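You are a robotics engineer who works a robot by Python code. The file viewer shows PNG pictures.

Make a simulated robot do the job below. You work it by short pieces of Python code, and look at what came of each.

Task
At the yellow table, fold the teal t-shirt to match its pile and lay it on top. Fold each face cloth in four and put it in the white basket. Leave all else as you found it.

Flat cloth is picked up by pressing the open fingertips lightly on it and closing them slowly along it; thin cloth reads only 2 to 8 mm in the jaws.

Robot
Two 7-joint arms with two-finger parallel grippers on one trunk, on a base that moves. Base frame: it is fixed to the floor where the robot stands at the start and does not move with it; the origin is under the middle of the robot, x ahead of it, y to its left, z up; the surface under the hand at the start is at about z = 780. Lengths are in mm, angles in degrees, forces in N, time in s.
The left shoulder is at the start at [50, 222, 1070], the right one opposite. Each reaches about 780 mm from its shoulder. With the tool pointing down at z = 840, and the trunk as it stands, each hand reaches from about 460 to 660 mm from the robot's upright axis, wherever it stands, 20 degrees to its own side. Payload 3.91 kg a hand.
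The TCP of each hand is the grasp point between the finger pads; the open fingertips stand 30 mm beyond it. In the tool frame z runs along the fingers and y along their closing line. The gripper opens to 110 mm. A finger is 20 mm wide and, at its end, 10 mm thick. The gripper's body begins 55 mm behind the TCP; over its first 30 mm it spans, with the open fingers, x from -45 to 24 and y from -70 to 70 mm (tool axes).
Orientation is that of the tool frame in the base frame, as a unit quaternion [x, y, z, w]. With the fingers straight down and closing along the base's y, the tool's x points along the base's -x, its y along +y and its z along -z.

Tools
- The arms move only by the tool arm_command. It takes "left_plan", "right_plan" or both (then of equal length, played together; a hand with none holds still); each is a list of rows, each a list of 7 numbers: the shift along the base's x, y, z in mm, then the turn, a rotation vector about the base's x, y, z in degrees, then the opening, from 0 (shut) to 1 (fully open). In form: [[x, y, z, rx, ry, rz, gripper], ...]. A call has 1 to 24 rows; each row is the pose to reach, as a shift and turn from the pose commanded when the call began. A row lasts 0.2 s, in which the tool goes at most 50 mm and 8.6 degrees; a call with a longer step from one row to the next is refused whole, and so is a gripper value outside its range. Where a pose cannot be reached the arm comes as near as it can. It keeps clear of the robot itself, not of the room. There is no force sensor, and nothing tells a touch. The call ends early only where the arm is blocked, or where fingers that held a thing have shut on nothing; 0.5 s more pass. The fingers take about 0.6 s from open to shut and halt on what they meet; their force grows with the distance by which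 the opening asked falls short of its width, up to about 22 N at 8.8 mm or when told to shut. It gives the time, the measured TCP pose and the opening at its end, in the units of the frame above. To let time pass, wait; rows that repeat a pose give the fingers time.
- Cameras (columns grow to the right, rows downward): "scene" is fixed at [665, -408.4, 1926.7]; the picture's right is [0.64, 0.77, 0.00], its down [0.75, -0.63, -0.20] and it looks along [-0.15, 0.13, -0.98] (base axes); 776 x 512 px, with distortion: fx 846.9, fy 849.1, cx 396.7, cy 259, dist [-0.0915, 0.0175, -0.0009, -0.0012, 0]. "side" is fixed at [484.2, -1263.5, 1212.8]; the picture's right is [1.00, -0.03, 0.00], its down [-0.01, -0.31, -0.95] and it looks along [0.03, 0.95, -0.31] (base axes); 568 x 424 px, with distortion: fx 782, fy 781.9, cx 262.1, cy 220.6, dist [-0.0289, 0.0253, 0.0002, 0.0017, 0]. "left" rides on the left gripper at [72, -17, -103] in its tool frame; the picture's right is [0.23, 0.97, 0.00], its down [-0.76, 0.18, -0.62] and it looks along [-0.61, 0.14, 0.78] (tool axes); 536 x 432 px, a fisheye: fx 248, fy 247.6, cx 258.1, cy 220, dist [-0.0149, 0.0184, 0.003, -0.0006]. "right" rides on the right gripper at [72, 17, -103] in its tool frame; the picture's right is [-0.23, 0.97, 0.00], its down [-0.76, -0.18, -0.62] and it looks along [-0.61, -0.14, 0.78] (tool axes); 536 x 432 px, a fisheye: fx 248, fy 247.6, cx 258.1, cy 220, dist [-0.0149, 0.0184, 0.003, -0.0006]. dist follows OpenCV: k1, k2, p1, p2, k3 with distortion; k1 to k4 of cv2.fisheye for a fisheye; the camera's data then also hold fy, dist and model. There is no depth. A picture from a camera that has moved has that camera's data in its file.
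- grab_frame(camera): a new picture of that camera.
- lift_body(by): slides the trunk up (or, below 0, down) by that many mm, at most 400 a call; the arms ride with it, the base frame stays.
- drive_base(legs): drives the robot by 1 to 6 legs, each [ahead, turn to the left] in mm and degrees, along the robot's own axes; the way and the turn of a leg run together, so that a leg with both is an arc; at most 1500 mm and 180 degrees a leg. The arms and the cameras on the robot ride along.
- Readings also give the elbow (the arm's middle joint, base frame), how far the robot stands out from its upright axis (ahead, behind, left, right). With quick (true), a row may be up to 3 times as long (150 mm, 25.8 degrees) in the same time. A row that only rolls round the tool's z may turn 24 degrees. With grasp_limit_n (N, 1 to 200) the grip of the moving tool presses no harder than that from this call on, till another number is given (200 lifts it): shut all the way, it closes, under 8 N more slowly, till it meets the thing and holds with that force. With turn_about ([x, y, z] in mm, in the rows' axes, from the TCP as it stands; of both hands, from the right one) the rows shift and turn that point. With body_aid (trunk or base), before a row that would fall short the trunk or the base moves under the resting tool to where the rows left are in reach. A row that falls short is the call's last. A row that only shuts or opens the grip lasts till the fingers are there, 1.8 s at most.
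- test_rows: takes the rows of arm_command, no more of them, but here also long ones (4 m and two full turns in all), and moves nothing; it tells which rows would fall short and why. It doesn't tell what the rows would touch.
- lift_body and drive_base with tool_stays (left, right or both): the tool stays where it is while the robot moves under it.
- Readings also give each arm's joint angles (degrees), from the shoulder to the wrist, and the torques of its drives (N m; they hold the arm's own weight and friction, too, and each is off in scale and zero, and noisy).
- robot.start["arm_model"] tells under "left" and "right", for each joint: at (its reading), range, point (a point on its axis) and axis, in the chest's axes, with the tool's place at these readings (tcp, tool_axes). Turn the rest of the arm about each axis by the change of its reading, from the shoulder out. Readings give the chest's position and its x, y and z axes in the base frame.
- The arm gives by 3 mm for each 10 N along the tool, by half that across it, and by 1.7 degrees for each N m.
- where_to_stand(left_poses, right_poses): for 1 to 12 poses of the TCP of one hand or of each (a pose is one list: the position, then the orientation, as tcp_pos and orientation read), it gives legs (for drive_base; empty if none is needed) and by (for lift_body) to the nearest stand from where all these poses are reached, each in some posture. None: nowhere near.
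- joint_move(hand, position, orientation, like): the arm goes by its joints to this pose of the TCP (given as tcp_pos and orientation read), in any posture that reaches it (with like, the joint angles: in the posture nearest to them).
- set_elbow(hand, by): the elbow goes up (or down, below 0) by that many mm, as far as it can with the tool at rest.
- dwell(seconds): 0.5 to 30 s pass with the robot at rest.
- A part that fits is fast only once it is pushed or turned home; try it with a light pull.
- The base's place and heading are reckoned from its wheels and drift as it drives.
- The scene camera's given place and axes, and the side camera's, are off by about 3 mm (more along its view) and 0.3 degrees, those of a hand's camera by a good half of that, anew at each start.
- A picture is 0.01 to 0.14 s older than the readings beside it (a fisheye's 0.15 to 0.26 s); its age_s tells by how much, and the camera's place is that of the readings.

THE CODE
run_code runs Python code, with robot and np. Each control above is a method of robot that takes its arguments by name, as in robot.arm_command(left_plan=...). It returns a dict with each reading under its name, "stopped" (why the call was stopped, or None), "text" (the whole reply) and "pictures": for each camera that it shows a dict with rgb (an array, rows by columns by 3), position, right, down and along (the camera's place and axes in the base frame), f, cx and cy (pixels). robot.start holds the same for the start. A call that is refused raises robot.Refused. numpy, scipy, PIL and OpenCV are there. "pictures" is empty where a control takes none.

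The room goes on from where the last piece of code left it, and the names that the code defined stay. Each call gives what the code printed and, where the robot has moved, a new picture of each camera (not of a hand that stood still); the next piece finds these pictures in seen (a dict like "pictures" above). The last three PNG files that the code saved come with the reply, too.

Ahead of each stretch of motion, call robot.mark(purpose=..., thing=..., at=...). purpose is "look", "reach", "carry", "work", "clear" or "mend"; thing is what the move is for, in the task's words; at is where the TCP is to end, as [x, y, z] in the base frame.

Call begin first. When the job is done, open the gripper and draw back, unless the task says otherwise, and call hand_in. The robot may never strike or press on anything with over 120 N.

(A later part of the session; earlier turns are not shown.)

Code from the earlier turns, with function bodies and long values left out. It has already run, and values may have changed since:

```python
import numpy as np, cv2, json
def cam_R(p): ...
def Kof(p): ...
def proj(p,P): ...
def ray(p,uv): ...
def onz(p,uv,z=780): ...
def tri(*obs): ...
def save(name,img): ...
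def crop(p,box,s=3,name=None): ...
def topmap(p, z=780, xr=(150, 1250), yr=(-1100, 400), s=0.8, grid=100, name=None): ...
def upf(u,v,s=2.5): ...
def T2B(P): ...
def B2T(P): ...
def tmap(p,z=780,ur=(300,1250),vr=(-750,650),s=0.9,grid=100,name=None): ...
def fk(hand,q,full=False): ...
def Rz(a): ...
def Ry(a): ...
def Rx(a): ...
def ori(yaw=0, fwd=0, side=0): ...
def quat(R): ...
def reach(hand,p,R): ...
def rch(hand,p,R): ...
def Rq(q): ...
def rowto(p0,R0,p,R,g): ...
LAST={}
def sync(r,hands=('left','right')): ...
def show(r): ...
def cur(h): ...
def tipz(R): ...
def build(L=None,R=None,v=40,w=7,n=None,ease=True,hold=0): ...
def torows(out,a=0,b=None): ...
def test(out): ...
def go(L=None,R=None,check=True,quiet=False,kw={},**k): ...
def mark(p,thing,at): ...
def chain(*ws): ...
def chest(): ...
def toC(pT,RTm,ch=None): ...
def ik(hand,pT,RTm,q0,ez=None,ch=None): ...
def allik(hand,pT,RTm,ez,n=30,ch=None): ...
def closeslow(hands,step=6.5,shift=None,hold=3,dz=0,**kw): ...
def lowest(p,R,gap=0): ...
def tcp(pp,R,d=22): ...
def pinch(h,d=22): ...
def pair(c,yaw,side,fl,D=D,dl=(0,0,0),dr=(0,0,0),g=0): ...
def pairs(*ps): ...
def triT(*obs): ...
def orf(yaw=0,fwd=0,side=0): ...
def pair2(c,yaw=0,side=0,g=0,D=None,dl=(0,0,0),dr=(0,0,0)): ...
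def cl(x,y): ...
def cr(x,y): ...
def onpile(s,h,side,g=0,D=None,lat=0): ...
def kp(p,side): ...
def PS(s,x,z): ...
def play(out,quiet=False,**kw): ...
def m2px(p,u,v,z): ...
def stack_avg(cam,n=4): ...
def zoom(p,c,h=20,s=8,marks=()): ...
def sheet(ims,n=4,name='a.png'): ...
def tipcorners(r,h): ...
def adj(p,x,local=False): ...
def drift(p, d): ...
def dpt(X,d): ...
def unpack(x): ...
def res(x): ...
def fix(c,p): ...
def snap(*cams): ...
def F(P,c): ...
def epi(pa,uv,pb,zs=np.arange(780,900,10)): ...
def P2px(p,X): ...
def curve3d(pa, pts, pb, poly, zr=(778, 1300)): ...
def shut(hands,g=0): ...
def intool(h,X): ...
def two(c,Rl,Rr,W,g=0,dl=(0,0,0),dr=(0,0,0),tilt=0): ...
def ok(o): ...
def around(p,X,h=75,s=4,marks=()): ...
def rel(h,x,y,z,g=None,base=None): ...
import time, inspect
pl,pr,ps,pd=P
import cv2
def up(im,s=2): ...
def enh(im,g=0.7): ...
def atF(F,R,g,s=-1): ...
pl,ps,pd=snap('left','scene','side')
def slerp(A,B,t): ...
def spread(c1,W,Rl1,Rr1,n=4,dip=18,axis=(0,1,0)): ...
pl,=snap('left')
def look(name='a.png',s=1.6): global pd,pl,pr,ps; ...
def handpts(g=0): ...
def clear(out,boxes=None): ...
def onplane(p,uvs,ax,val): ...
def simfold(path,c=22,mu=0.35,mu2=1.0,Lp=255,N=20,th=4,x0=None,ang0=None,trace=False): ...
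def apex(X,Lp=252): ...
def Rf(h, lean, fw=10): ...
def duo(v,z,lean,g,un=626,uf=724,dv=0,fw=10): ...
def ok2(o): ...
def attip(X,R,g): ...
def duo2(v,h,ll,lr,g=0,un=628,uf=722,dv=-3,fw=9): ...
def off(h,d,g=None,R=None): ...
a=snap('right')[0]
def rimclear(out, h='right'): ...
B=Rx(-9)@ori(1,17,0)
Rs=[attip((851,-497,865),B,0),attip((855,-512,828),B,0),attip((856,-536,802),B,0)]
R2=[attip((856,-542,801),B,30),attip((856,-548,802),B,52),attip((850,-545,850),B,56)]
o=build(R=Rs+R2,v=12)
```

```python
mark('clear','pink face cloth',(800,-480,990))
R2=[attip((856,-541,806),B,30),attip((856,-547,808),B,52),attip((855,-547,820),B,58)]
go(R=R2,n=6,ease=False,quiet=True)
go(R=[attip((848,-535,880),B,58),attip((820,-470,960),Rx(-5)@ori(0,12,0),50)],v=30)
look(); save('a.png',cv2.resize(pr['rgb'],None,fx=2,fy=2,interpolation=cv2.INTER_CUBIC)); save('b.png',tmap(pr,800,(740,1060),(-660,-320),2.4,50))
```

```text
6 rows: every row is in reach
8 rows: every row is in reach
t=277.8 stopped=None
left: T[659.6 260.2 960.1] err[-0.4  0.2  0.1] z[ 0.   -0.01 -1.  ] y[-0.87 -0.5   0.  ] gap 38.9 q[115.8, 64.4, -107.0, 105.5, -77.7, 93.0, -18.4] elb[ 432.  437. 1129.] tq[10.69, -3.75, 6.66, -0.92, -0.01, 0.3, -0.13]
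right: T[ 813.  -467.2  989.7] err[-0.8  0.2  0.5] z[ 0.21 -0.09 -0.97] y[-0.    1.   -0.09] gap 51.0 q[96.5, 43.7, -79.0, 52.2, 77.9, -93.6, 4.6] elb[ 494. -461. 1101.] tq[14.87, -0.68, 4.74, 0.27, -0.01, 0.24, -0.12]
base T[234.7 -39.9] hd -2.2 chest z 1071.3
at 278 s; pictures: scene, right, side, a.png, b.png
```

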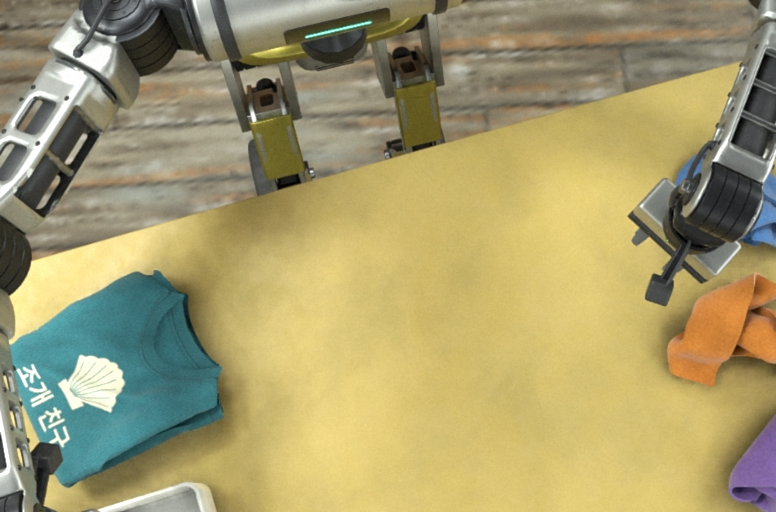

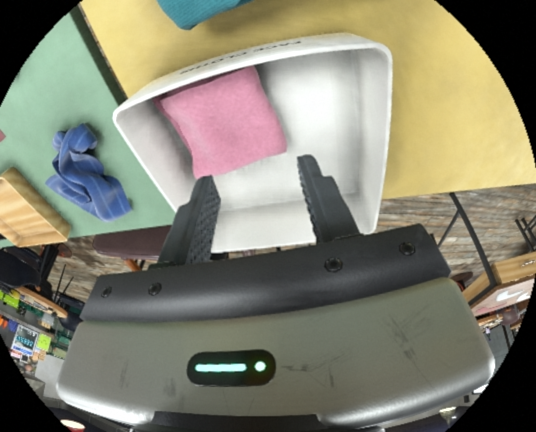

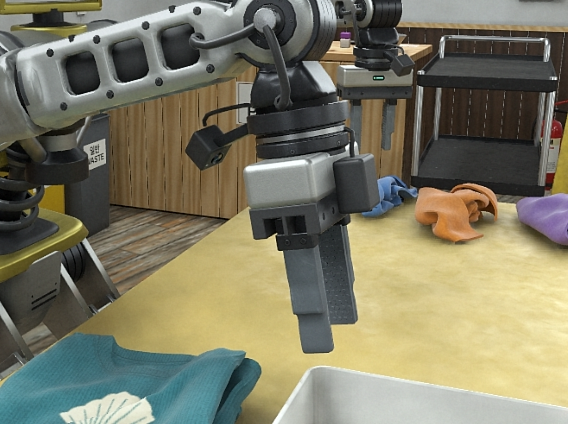

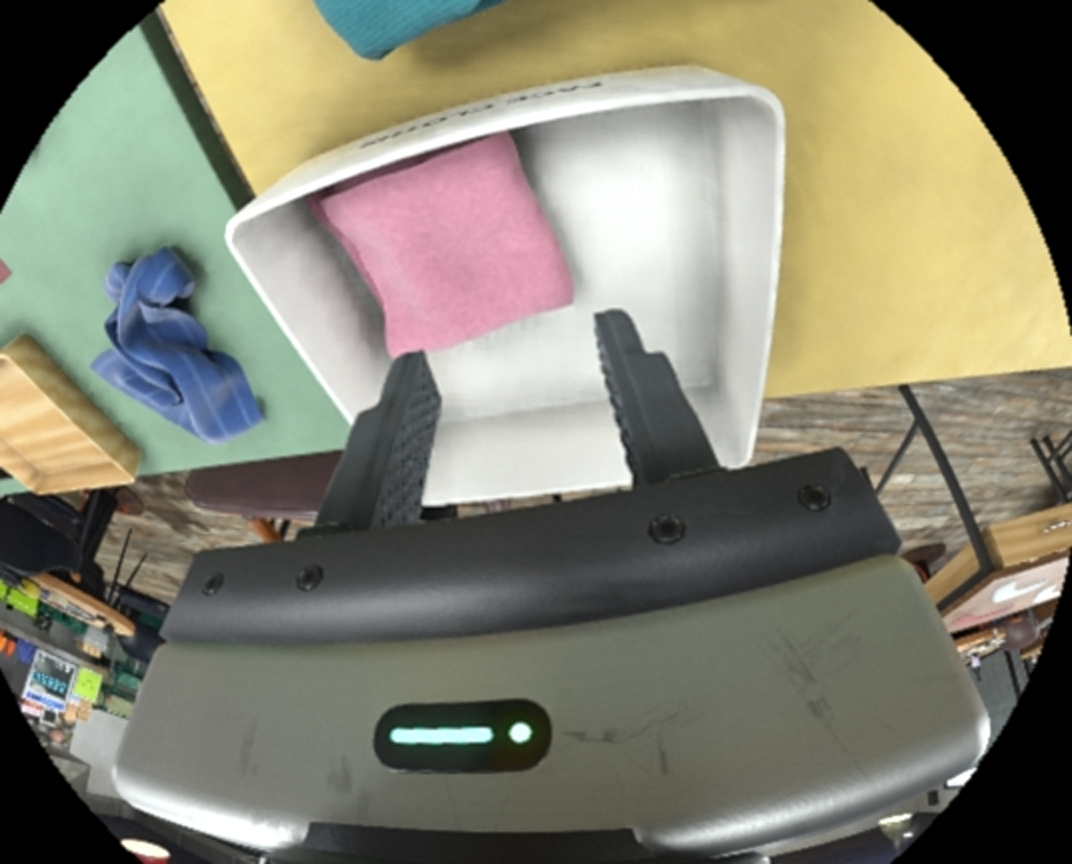

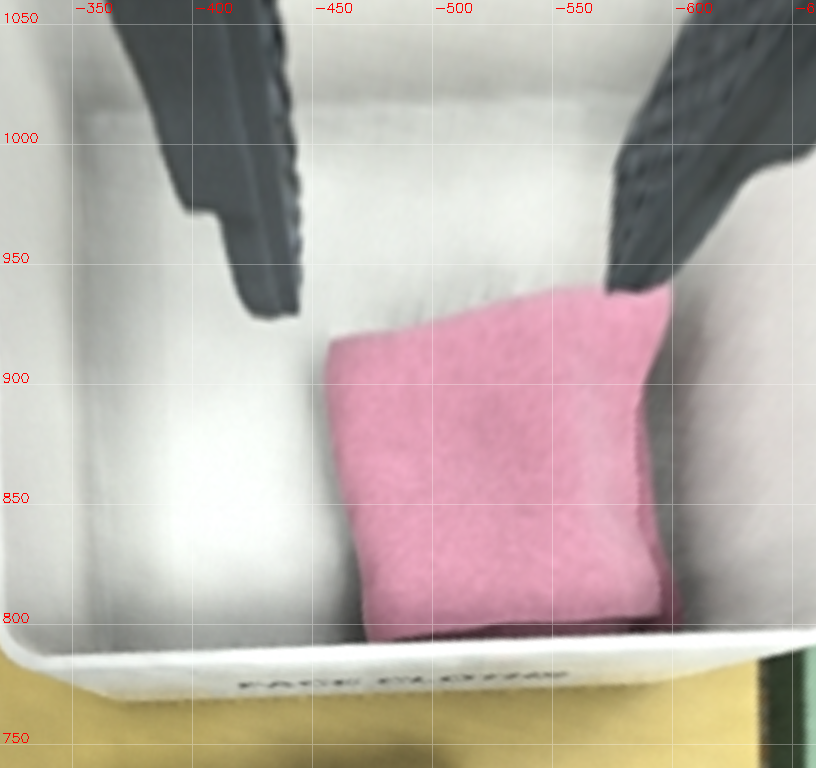

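```python
save('a.png',enh(crop(pd,(310,155,568,255),7),0.9))
save('b.png',enh(crop(pl,(0,30,280,270),5),0.9))
save('c.png',enh(crop(ps,(630,130,776,512),4),0.9))
```

```text
at 278 s; pictures: a.png, b.png, c.png
```

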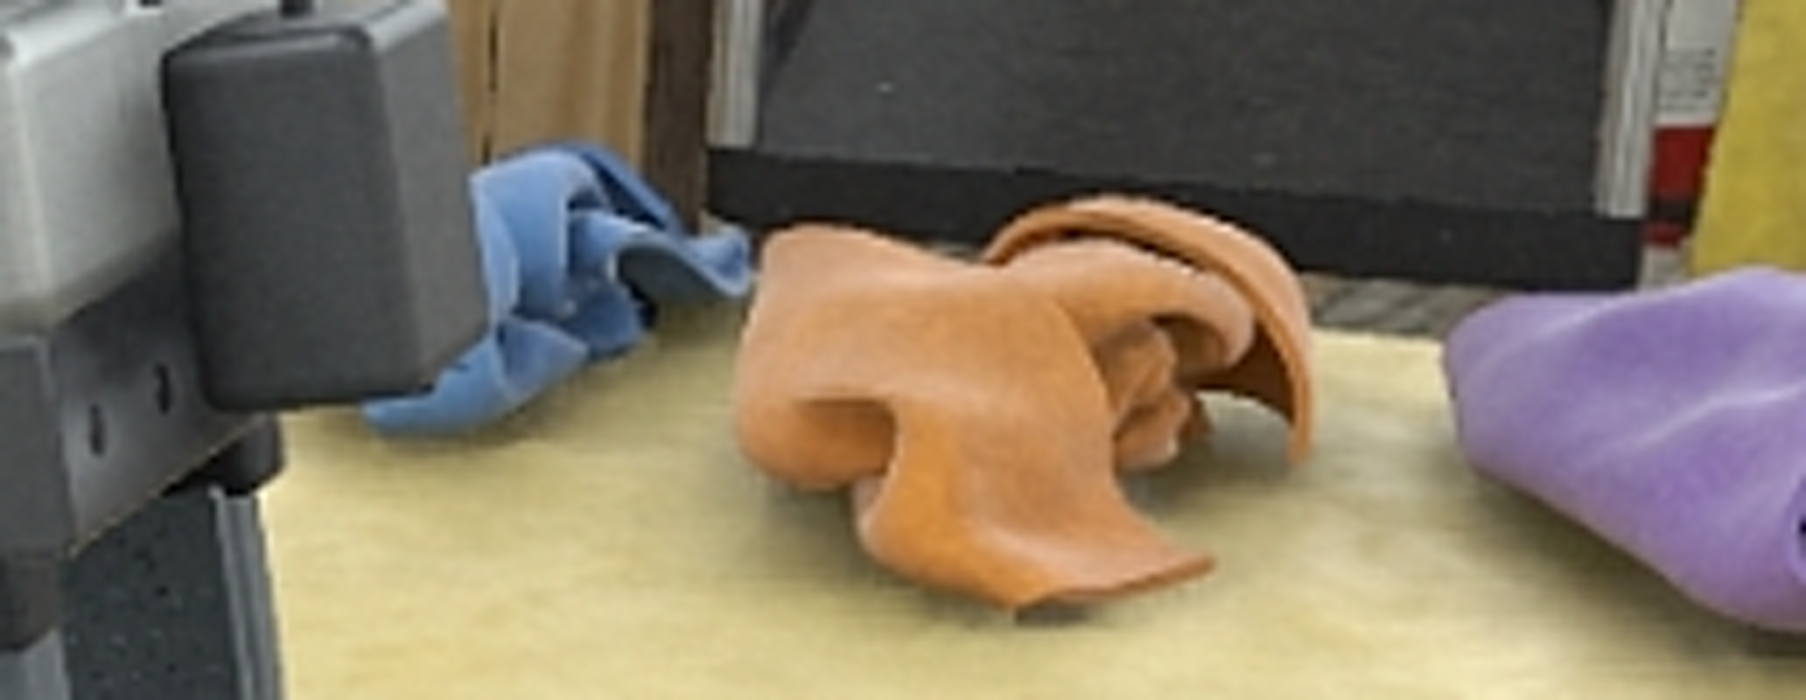

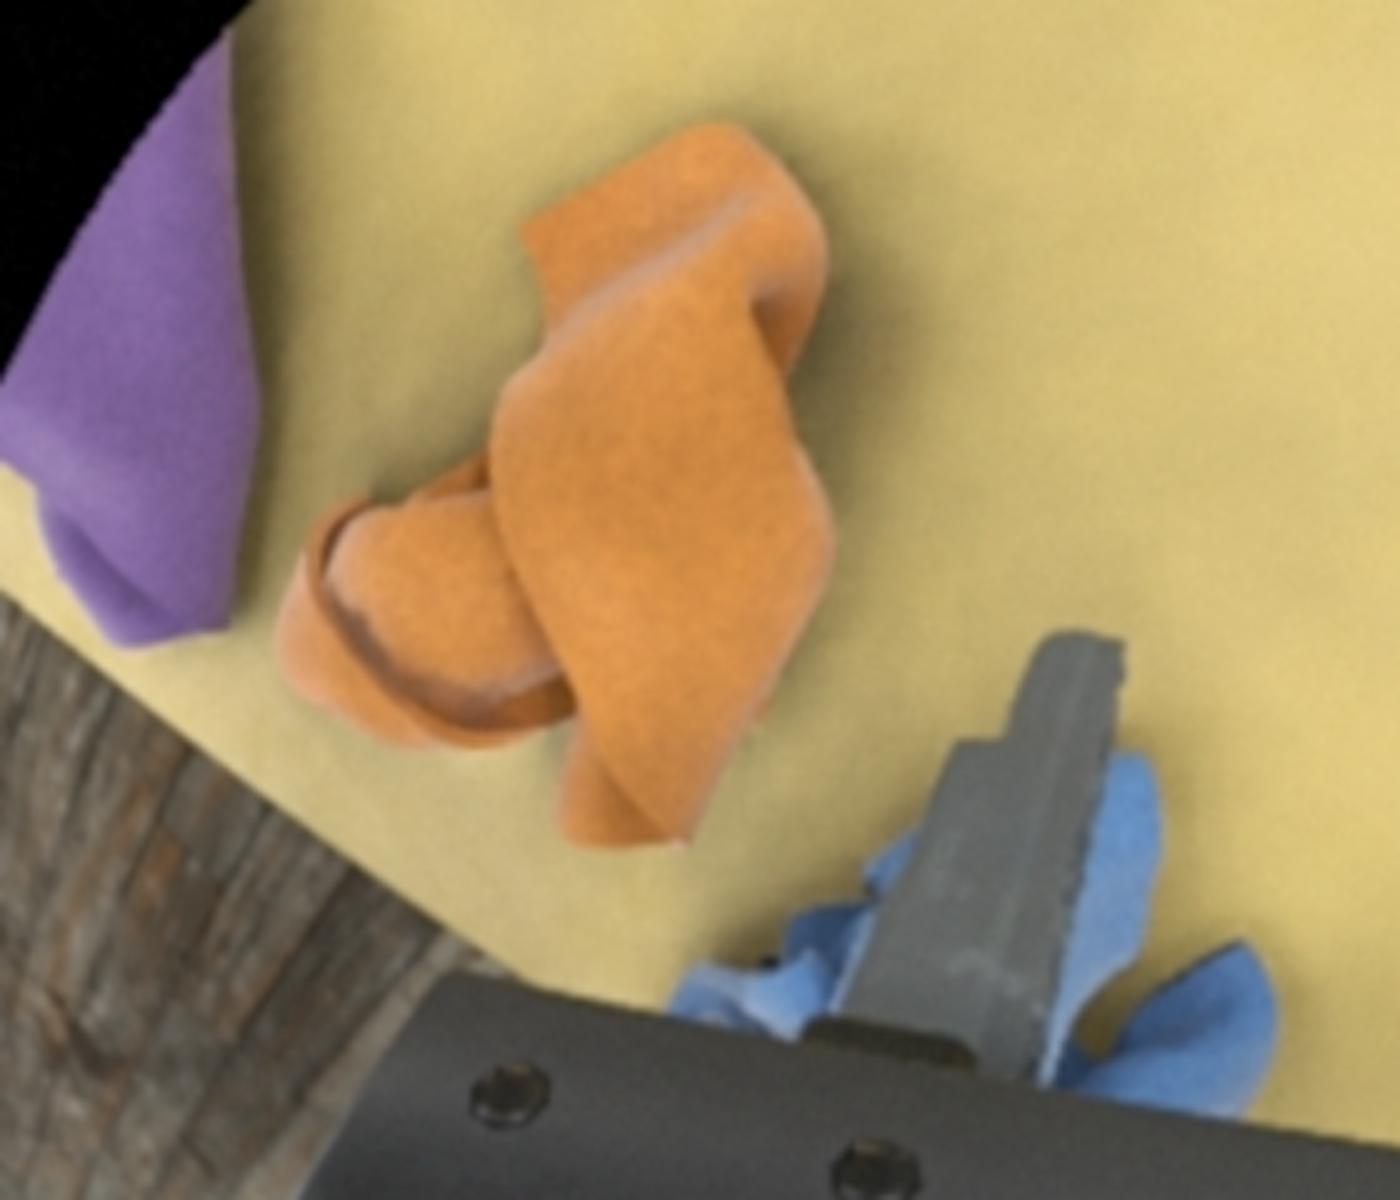

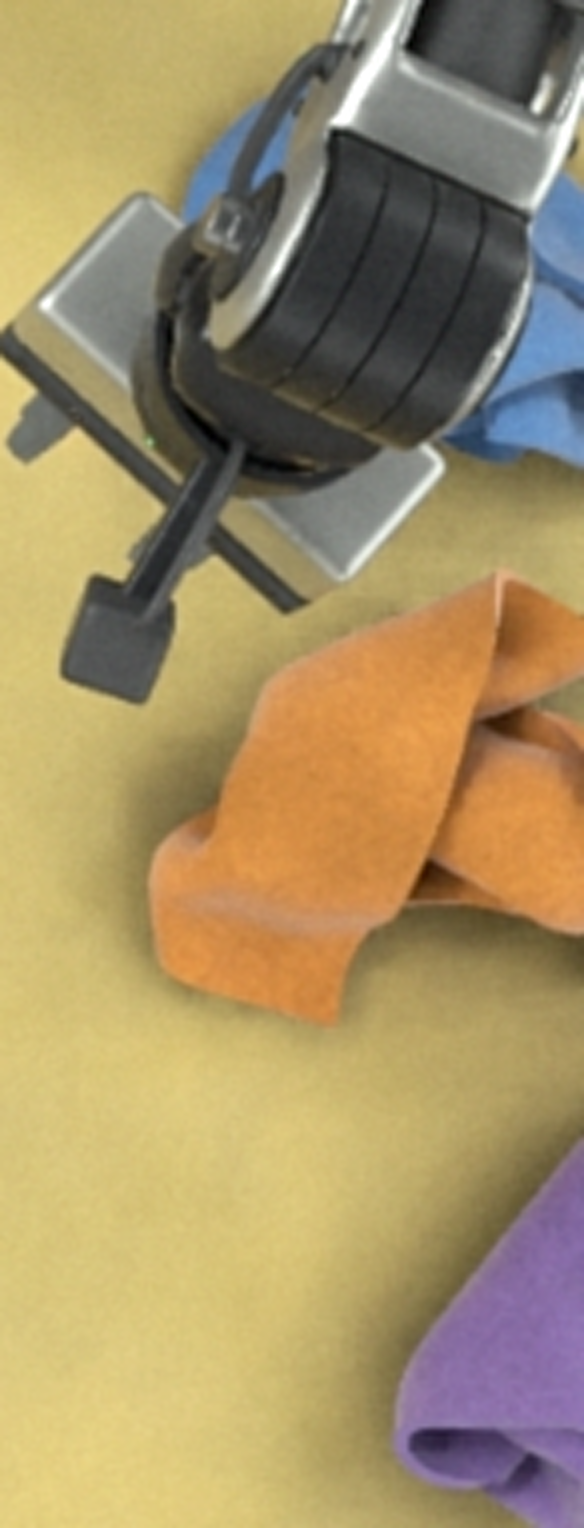

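```python
print(triT((pl,(104.6,77)),(ps,(714.2,385.5)),(pd,(483.1,235.7))))
print(triT((pl,(145,55)),(ps,(670,373)),(pd,(455.5,241.5))))
e2=curve3d(pd,[(478,234),(473,230),(469,222),(468,212),(463,200),(456,194),(447,192),(435,189)],ps,[(714,385),(715,375),(719,364),(727,359),(735,347),(742,330),(749,308),(754,290),(755,274)],(778,880)); print(e2)
save('a.png',tmap(pl,786,(680,900),(240,520),3.5,20))
```

```text
(array([841.7, 333.2, 780.5]), [[-0.4, -0.3], [0.3, 0.2], [-0.6, 0.1]])
(array([806.6, 279.5, 783.8]), [[1.8, -0.5], [0.6, -0.7], [1.3, -0.3]])
[[8.338e+02 3.354e+02 7.820e+02 1.000e-01]
 [8.247e+02 3.388e+02 7.869e+02 2.000e-01]
 [8.168e+02 3.405e+02 7.997e+02 1.000e-01]
 [8.142e+02 3.356e+02 8.186e+02 0.000e+00]
 [8.023e+02 3.529e+02 8.336e+02 1.000e-01]
 [7.884e+02 3.644e+02 8.396e+02 2.000e-01]
 [7.708e+02 3.803e+02 8.371e+02 2.000e-01]
 [7.467e+02 4.002e+02 8.347e+02 2.000e-01]]
at 278 s; pictures: a.png
```

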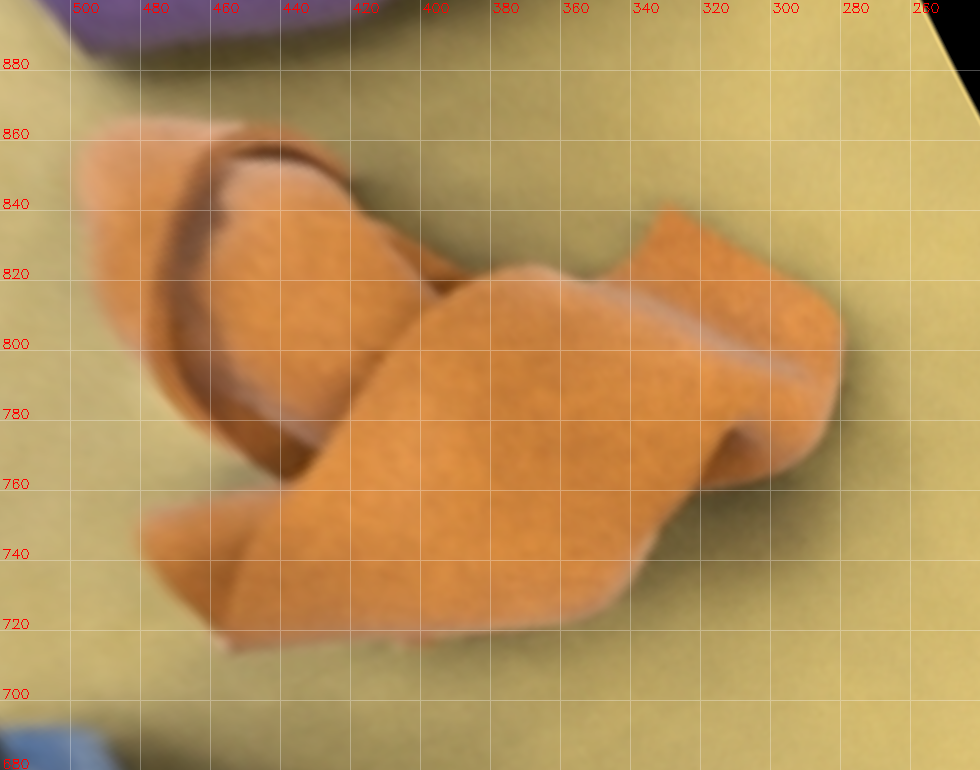

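```python
az=38; d=np.array([np.cos(np.radians(az)),np.sin(np.radians(az)),0]); C=np.array([841.7,333.2,0])
A=ori(90+az,0,0); c=C-d*17.5
Ls=[attip((760,295,890),ori(124,0,0),36),attip(c+[0,0,835],A,34),attip(c+[0,0,797],A,34)]
B=ori(60,25,0)
Rs=[attip((760,-370,985),ori(15,14,0),40),attip((690,-250,1000),ori(45,20,0),32),attip((670,-220,1000),B,30)]
mark('reach','orange face cloth',Ls[-1][0])
o=build(Ls,Rs); print(clear(o))
go(Ls,Rs,v=30,w=7)
look(); sheet([enh(zoom(pl,(255,160),80,5)),enh(zoom(pd,(465,215),40,10))],2)
```

```text
{'left': {'tipz': 797, 'bodyz': 882, 'pile': 491, 'basket': 545}, 'right': {'tipz': 960, 'bodyz': 1038, 'pile': 120, 'basket': 88}}
13 rows: every row is in reach
t=280.9 stopped=None
left: T[827.9 322.7 827.1] err[0.  0.3 0.1] z[ 0. -0. -1.] y[-0.79 -0.61 -0.  ] gap 35.7 q[91.1, 37.2, -108.1, 43.7, -76.6, 78.5, -45.3] elb[ 544.  338. 1069.] tq[16.77, -0.74, 4.38, -1.28, -0.02, 0.3, -0.08]
right: T[ 663.4 -230.8 1027.6] err[-0.2  0.2  0.4] z[ 0.21  0.37 -0.91] y[-0.87  0.5   0.  ] gap 29.9 q[92.1, 55.1, -67.1, 108.5, 102.3, -87.9, -6.0] elb[ 451. -502. 1085.] tq[10.37, 0.14, 5.78, -0.98, 0.17, 0.54, -0.11]
base T[234.7 -39.9] hd -2.2 chest z 1070.3
at 281 s; pictures: scene, right, left, side, a.png
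```

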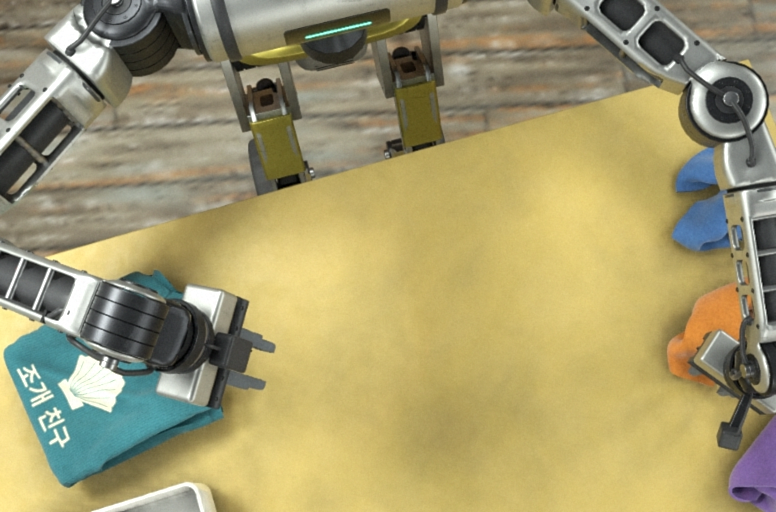

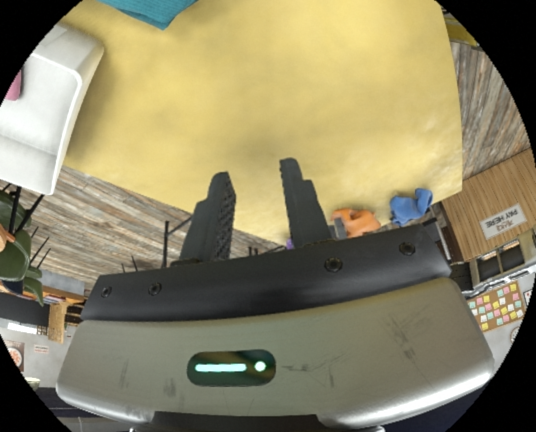

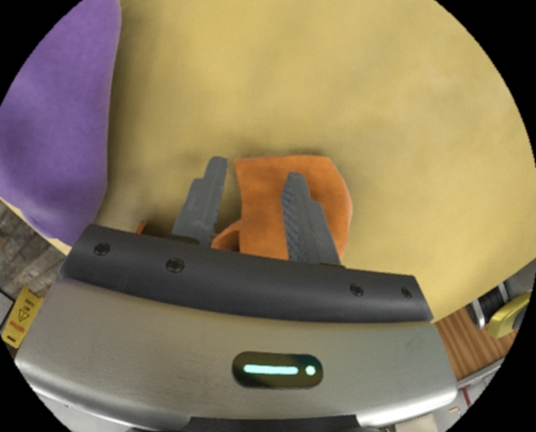

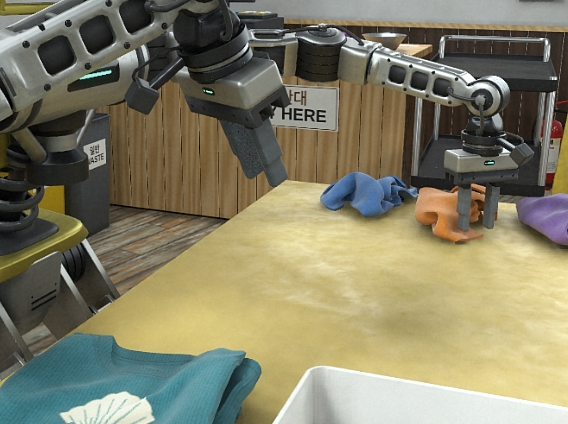

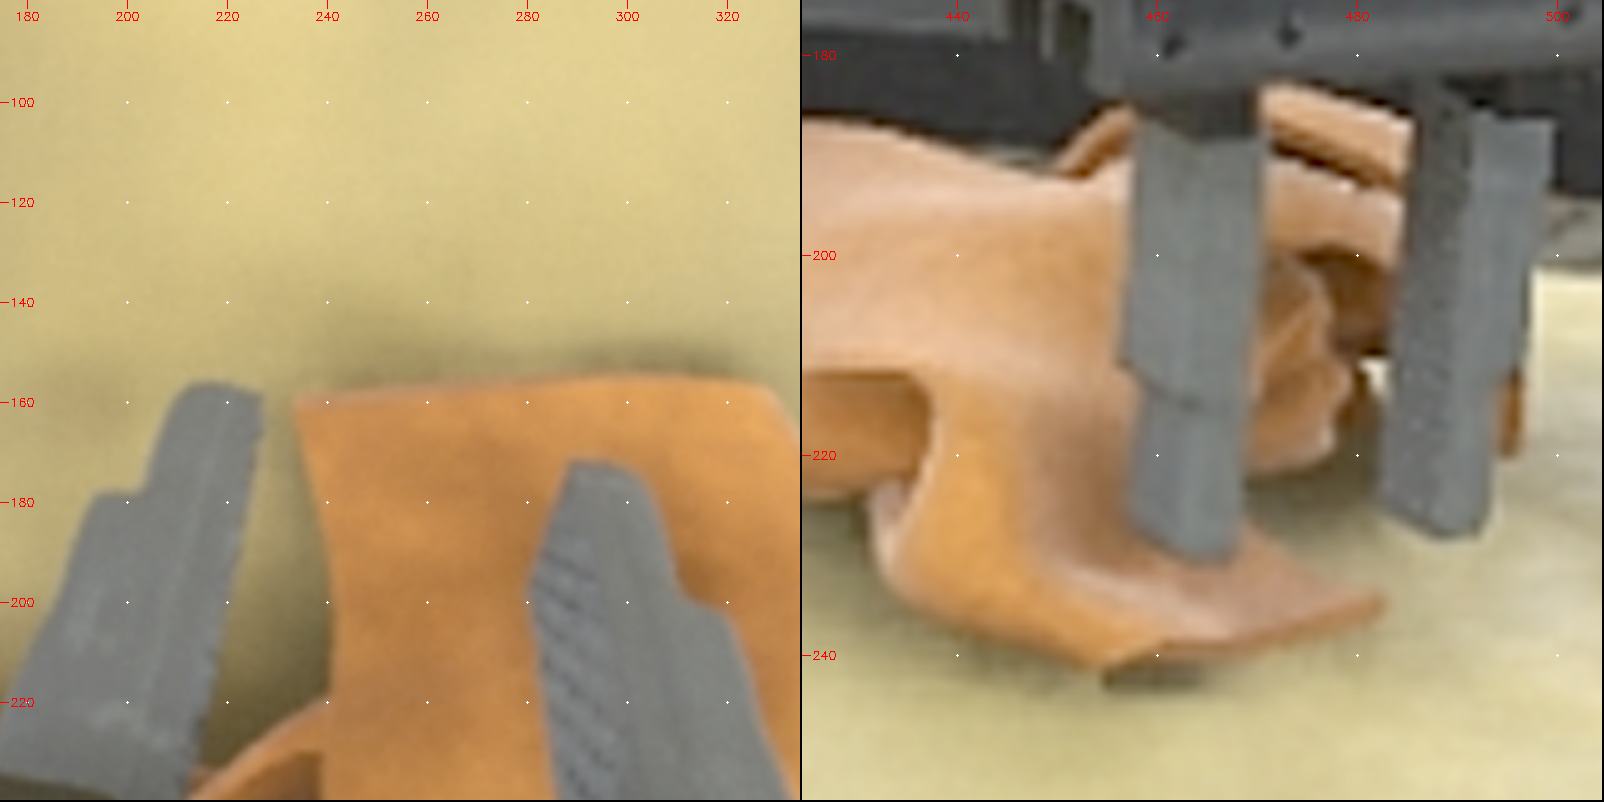

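```python
print(onplane(pl,[(233,159)],2,783))
go(L=[attip(c-d*2+[0,0,781.3],A,34)],n=3,quiet=True)
closeslow(['left'],hold=0)
look(); sheet([enh(zoom(pl,(255,160),80,5)),enh(zoom(pd,(465,215),40,10))],2)
```

```text
[[843.89429157 328.57390706 783.        ]]
3 rows: every row is in reach
t=293.4 stopped=None
left: T[826.1 320.9 814.4] err[-0.2 -0.3  3.1] z[ 0.01 -0.   -1.  ] y[-0.79 -0.61 -0.  ] gap 9.0 q[89.7, 37.2, -108.0, 43.9, -76.7, 77.0, -45.1] elb[ 543.  338. 1063.] tq[13.2, -0.4, 3.25, -0.93, -0.24, 0.05, -0.11]
right: T[ 663.  -231.3 1027.7] err[-0.6 -0.3  0.5] z[ 0.21  0.37 -0.91] y[-0.87  0.5   0.  ] gap 29.9 q[92.1, 55.1, -67.1, 108.4, 102.4, -88.0, -6.0] elb[ 451. -502. 1085.] tq[10.8, -0.07, 5.68, -0.64, 0.07, 0.46, -0.07]
base T[234.7 -39.9] hd -2.2 chest z 1070.3
at 293 s; pictures: scene, left, side, a.png
```

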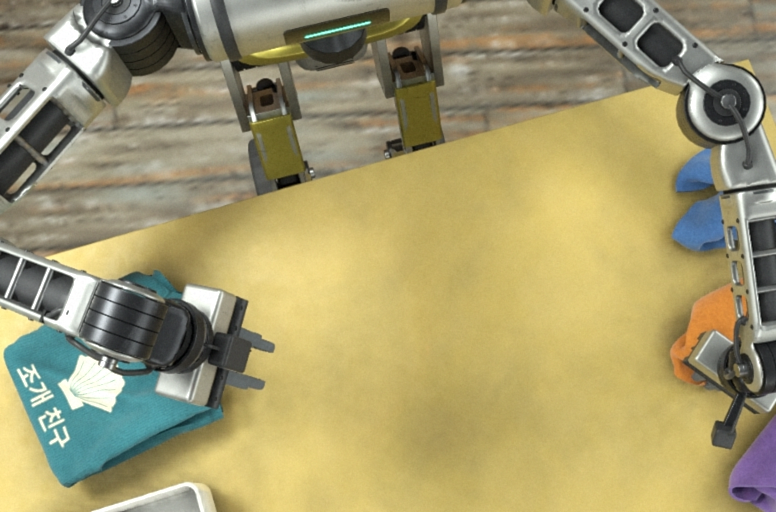

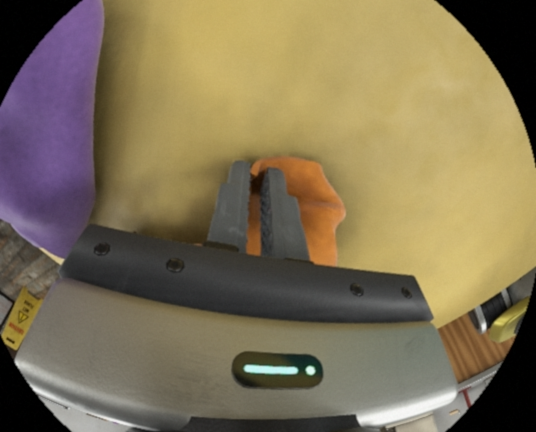

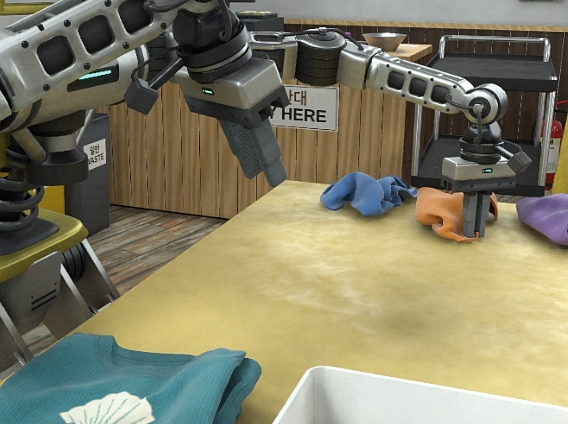

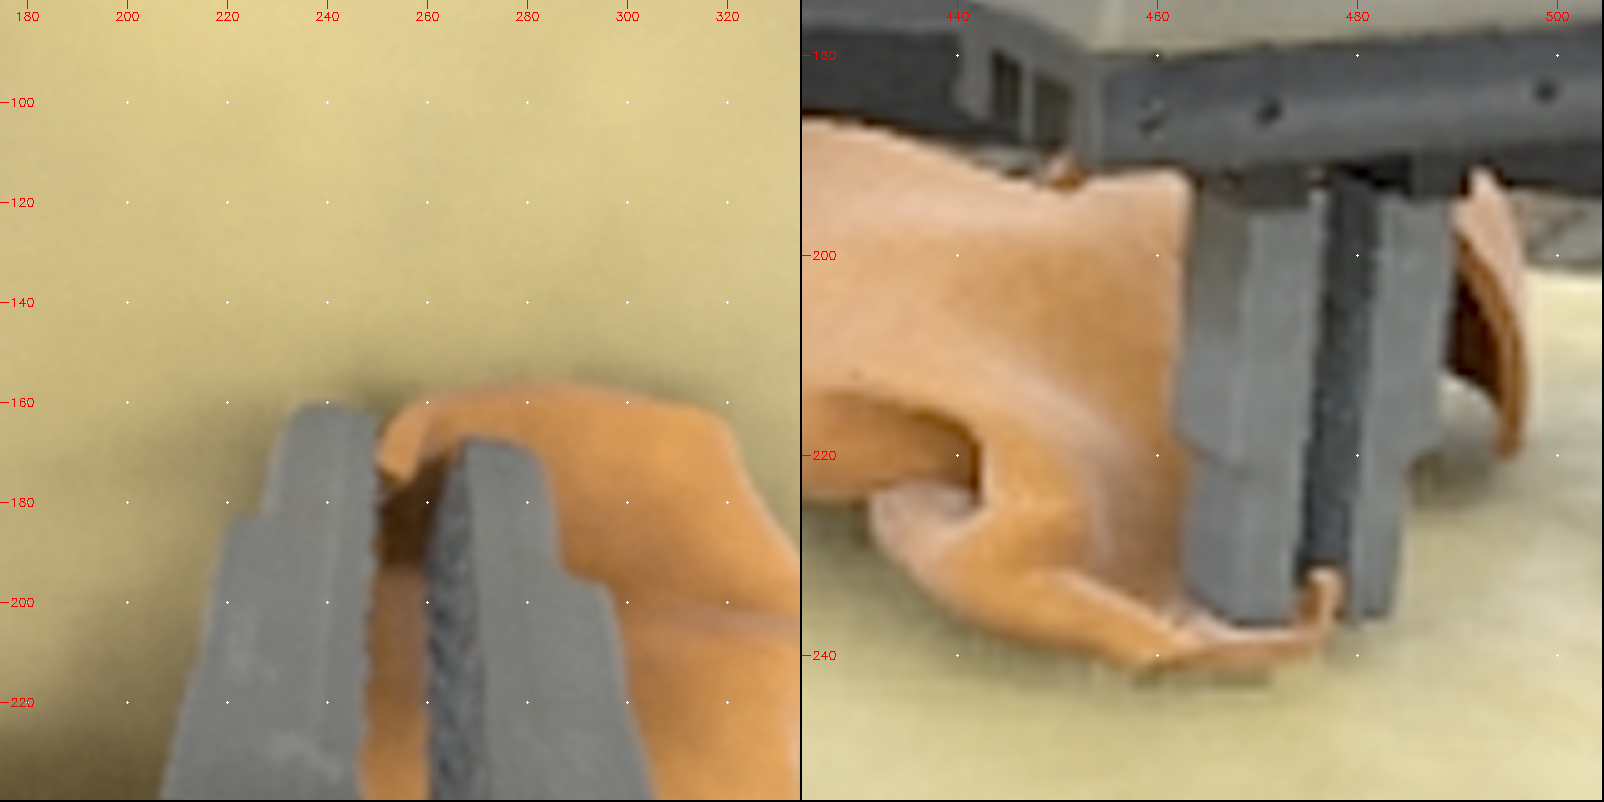

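```python
go(L=[off('left',(-2,-2,14),0)],n=2,ease=False,quiet=True)
print(LAST.keys() if 0 else '')
A1=ori(120,-12,0); A2=ori(108,-30,0)
Ls=[(tcp((800,290,900),A1),A1,0),(tcp((730,200,1060),slerp(A1,A2,.5)),slerp(A1,A2,.5),0),(tcp((660,70,1172),A2),A2,0)]
mark('carry','orange face cloth',Ls[-1][0])
go(L=Ls,v=32,hold=2)
look()
```

```text
2 rows: every row is in reach

19 rows: every row is in reach
t=298.2 stopped=None
left: T[ 656.1   80.7 1191.5] err[-0.5  0.3  0.4] z[ 0.15 -0.48 -0.87] y[-0.95 -0.31  0.  ] gap 4.6 q[127.7, 44.2, -86.4, 90.0, -52.2, 89.3, -13.6] elb[ 475.  369. 1211.] tq[10.75, -2.78, 6.05, -2.62, 0.18, -0.25, -0.18]
right: T[ 663.4 -231.1 1027.4] err[-0.3 -0.1  0.2] z[ 0.21  0.37 -0.91] y[-0.87  0.5   0.  ] gap 29.9 q[92.0, 55.1, -67.1, 108.5, 102.3, -87.9, -6.0] elb[ 451. -502. 1085.] tq[10.46, 0.31, 5.61, -0.71, 0.07, 0.46, -0.1]
base T[234.7 -39.9] hd -2.2 chest z 1070.7
at 298 s; pictures: scene, left, side
```

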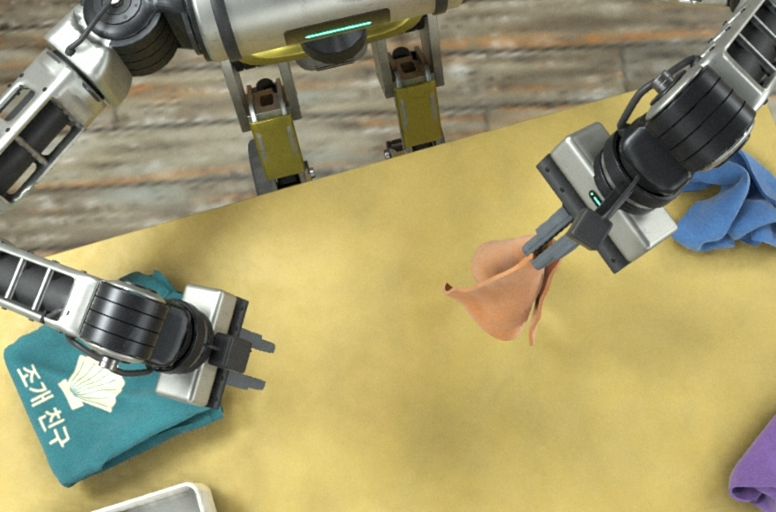

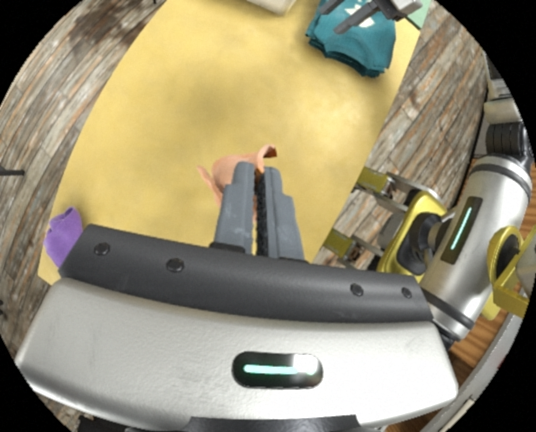

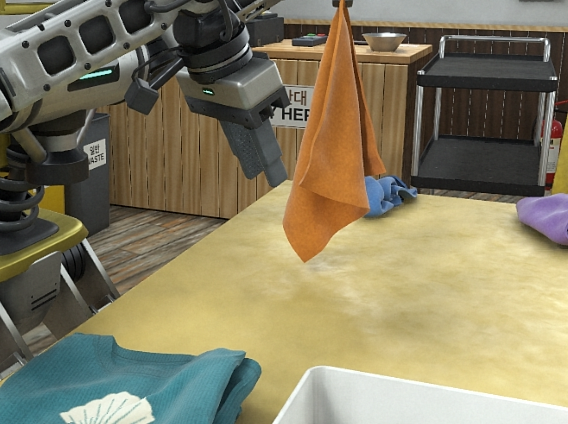

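```python
time.sleep(3)
look(); sheet([enh(zoom(pd,(335,135),135,3)),enh(zoom(ps,(495,290),67,6))],2); save('b.png',enh(zoom(pl,(245,170),60,6)))
```

```text
at 302 s; pictures: a.png, b.png
```

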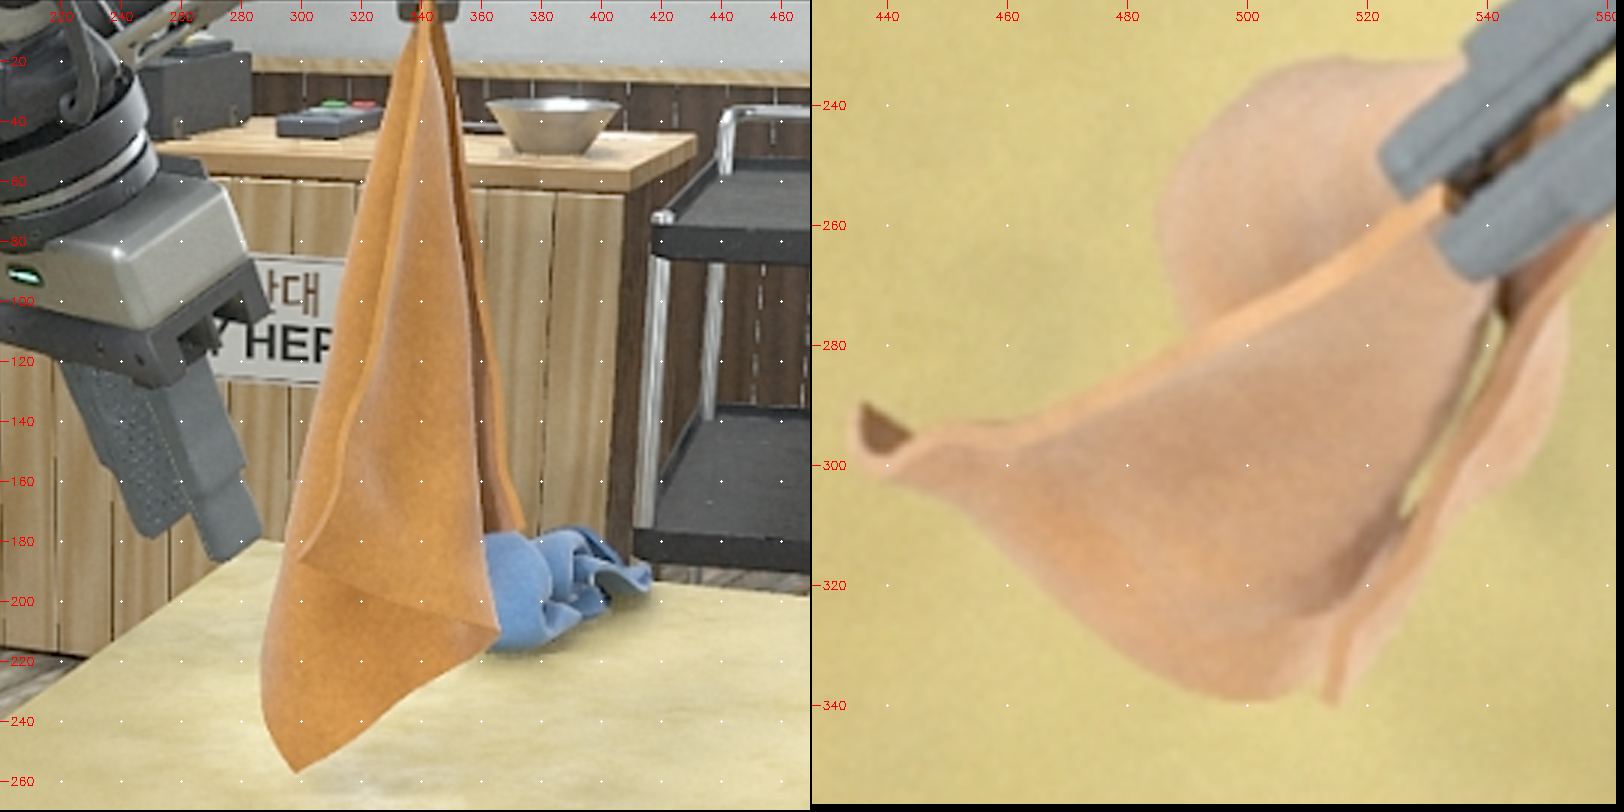

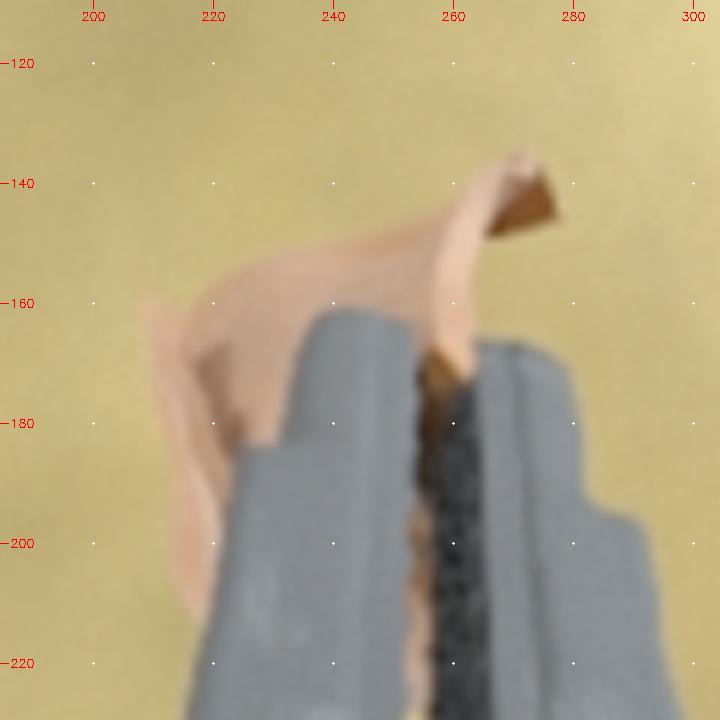

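```python
def omask(im): im=im.astype(int); return (im[...,0]-im[...,1]>28)&(im[...,1]-im[...,2]>5)&(im[...,0]>90)
for i in range(4):
    time.sleep(0.35); q,=snap('scene'); m=omask(q['rgb'][270:320,410:480]); ys,xs=np.nonzero(m); print(410+xs.min(),270+ys[xs<xs.min()+3].mean())
look()
sheet([enh(zoom(pd,(325,165),60,7)),enh(zoom(ps,(480,300),60,7))],2)
```

```text
432 294.75
434 293.9259259259259
436 294.1875
435 294.59090909090907
at 306 s; pictures: a.png
```

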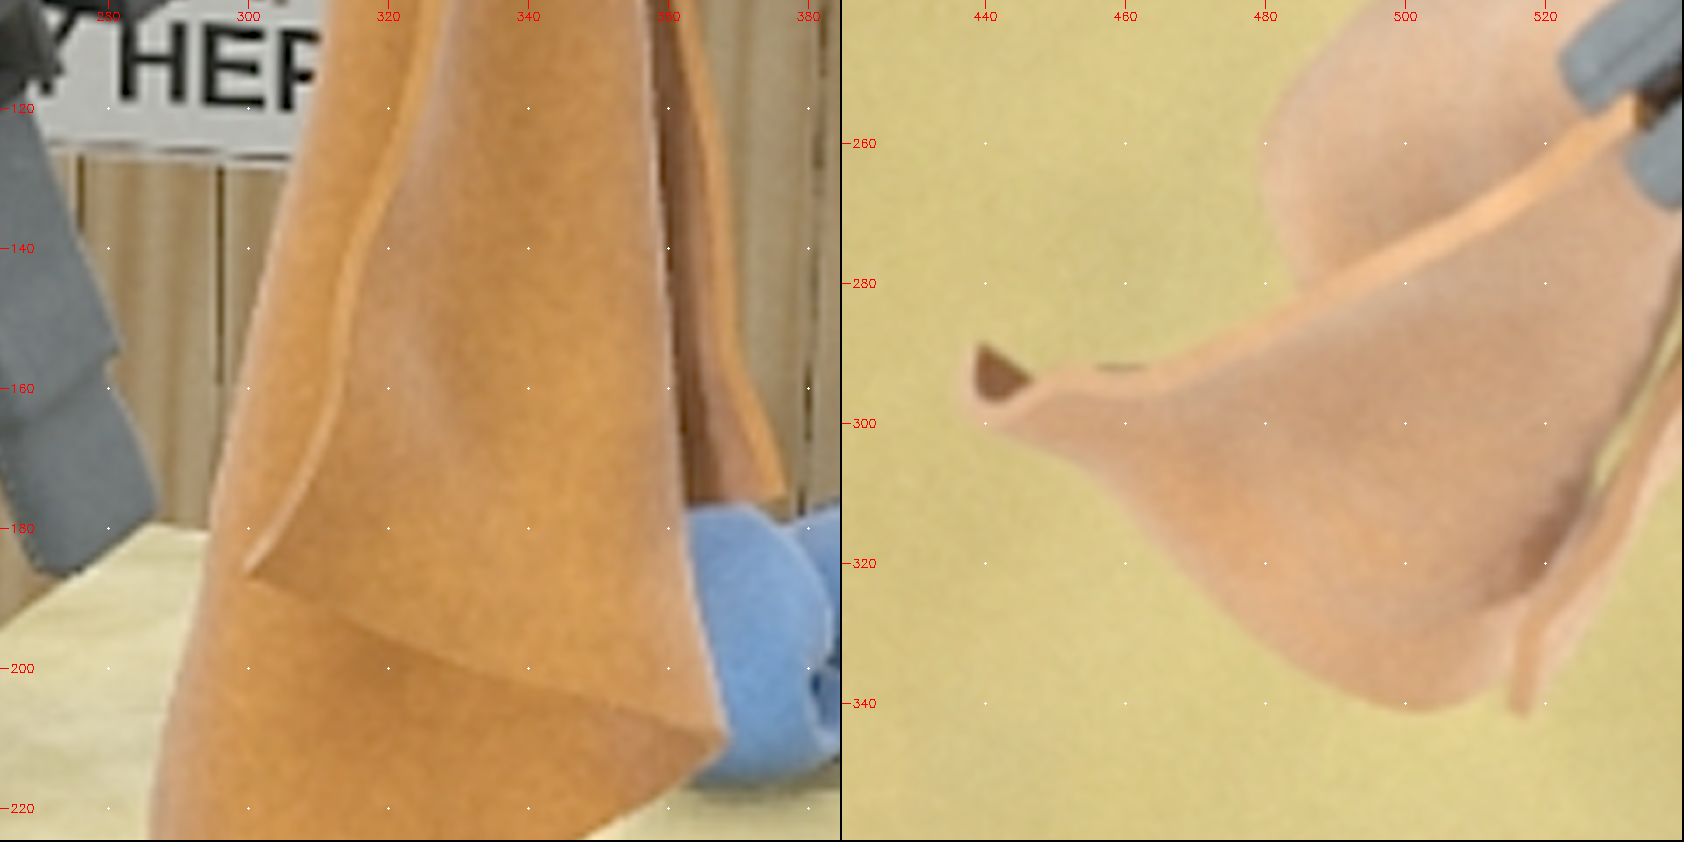

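```python
Cn=triT((pd,(300,186)),(ps,(439,289))); print(Cn)
top=[(439,289),(437.5,296),(441,299),(449,294),(460,294),(468,292),(485,283),(510,271),(530,256)]
print(curve3d(pd,[(300,186),(306,176),(312,163),(313,150),(316,138),(322,122),(326,105)],ps,top,(900,1180)))
bot=[(439,289),(448,296),(457,307),(468,320),(485,335),(502,341),(514,337)]
print(curve3d(pd,[(310,191),(320,196),(335,201),(350,205),(366,210)],ps,bot,(850,1000)))
print('D',triT((pd,(376,175)),(ps,(516,341))))
```

```text
(array([630. ,  -4.9, 932.1]), [[-0.3, -0.1], [0.2, 0.3]])
[[ 6.3060e+02 -5.5000e+00  9.3230e+02  0.0000e+00]
 [ 6.4020e+02 -1.0300e+01  9.4820e+02  2.0000e-01]
 [ 6.4370e+02  3.5000e+00  9.6300e+02  1.0000e-01]
 [ 6.4560e+02  5.0000e-01  9.8140e+02  2.0000e-01]
 [ 6.4890e+02  1.6000e+00  9.9750e+02  1.0000e-01]
 [ 6.5390e+02  1.0100e+01  1.0175e+03  1.0000e-01]
 [ 6.5540e+02  2.0800e+01  1.0383e+03  2.0000e-01]]
[[6.415e+02 4.400e+00 9.240e+02 2.000e-01]
 [6.537e+02 1.090e+01 9.166e+02 2.000e-01]
 [6.722e+02 2.010e+01 9.091e+02 2.000e-01]
 [6.900e+02 3.250e+01 9.020e+02 3.000e-01]
 [7.071e+02 5.480e+01 8.904e+02 2.000e-01]]
D (array([715.9,  63.3, 939.3]), [[-0.6, -0.1], [0.3, 0.6]])
at 306 s; pictures: none, as the robot has not moved
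```

```python
B=ori(42,68,0); G=np.array([648,4,939.]); z=B[:,2]
Rs=[(tcp(G-z*95+[0,-20,10],slerp(cur('right')[1],B,.75)),slerp(cur('right')[1],B,.75),40),(tcp(G-z*50,B),B,40),(tcp(G,B),B,40)]
o=build(R=Rs); print(clear(o))
mark('reach','orange face cloth',Rs[-1][0])
go(R=Rs,v=24,w=6)
look(); sheet([enh(zoom(pr,(255,160),80,5)),enh(zoom(ps,(450,285),50,8))],2); save('b.png',enh(zoom(pd,(305,175),50,8)))
```

```text
{'right': {'tipz': 927, 'bodyz': 895, 'pile': 134, 'basket': 194}}
14 rows: right hand would fall short: row 7, 8, 9, 10, 11 (row 7: joint 4 at its end (1 is at the shoulder); short by 20.0 mm and 4.0 degrees; another posture of the arm reaches the last pose; with body_aid the robot looks for a place from which the rows are in reach)
Traceback (most recent call last):
  File "code126", line 5, in <module>
    go(R=Rs,v=24,w=6)
    ~~^^^^^^^^^^^^^^^
  File "code11", line 63, in go
    if check and not test(out): raise RuntimeError('not in reach')
                                ^^^^^^^^^^^^^^^^^^^^^^^^^^^^^^^^^^
RuntimeError: not in reach
at 306 s; pictures: scene, side
```

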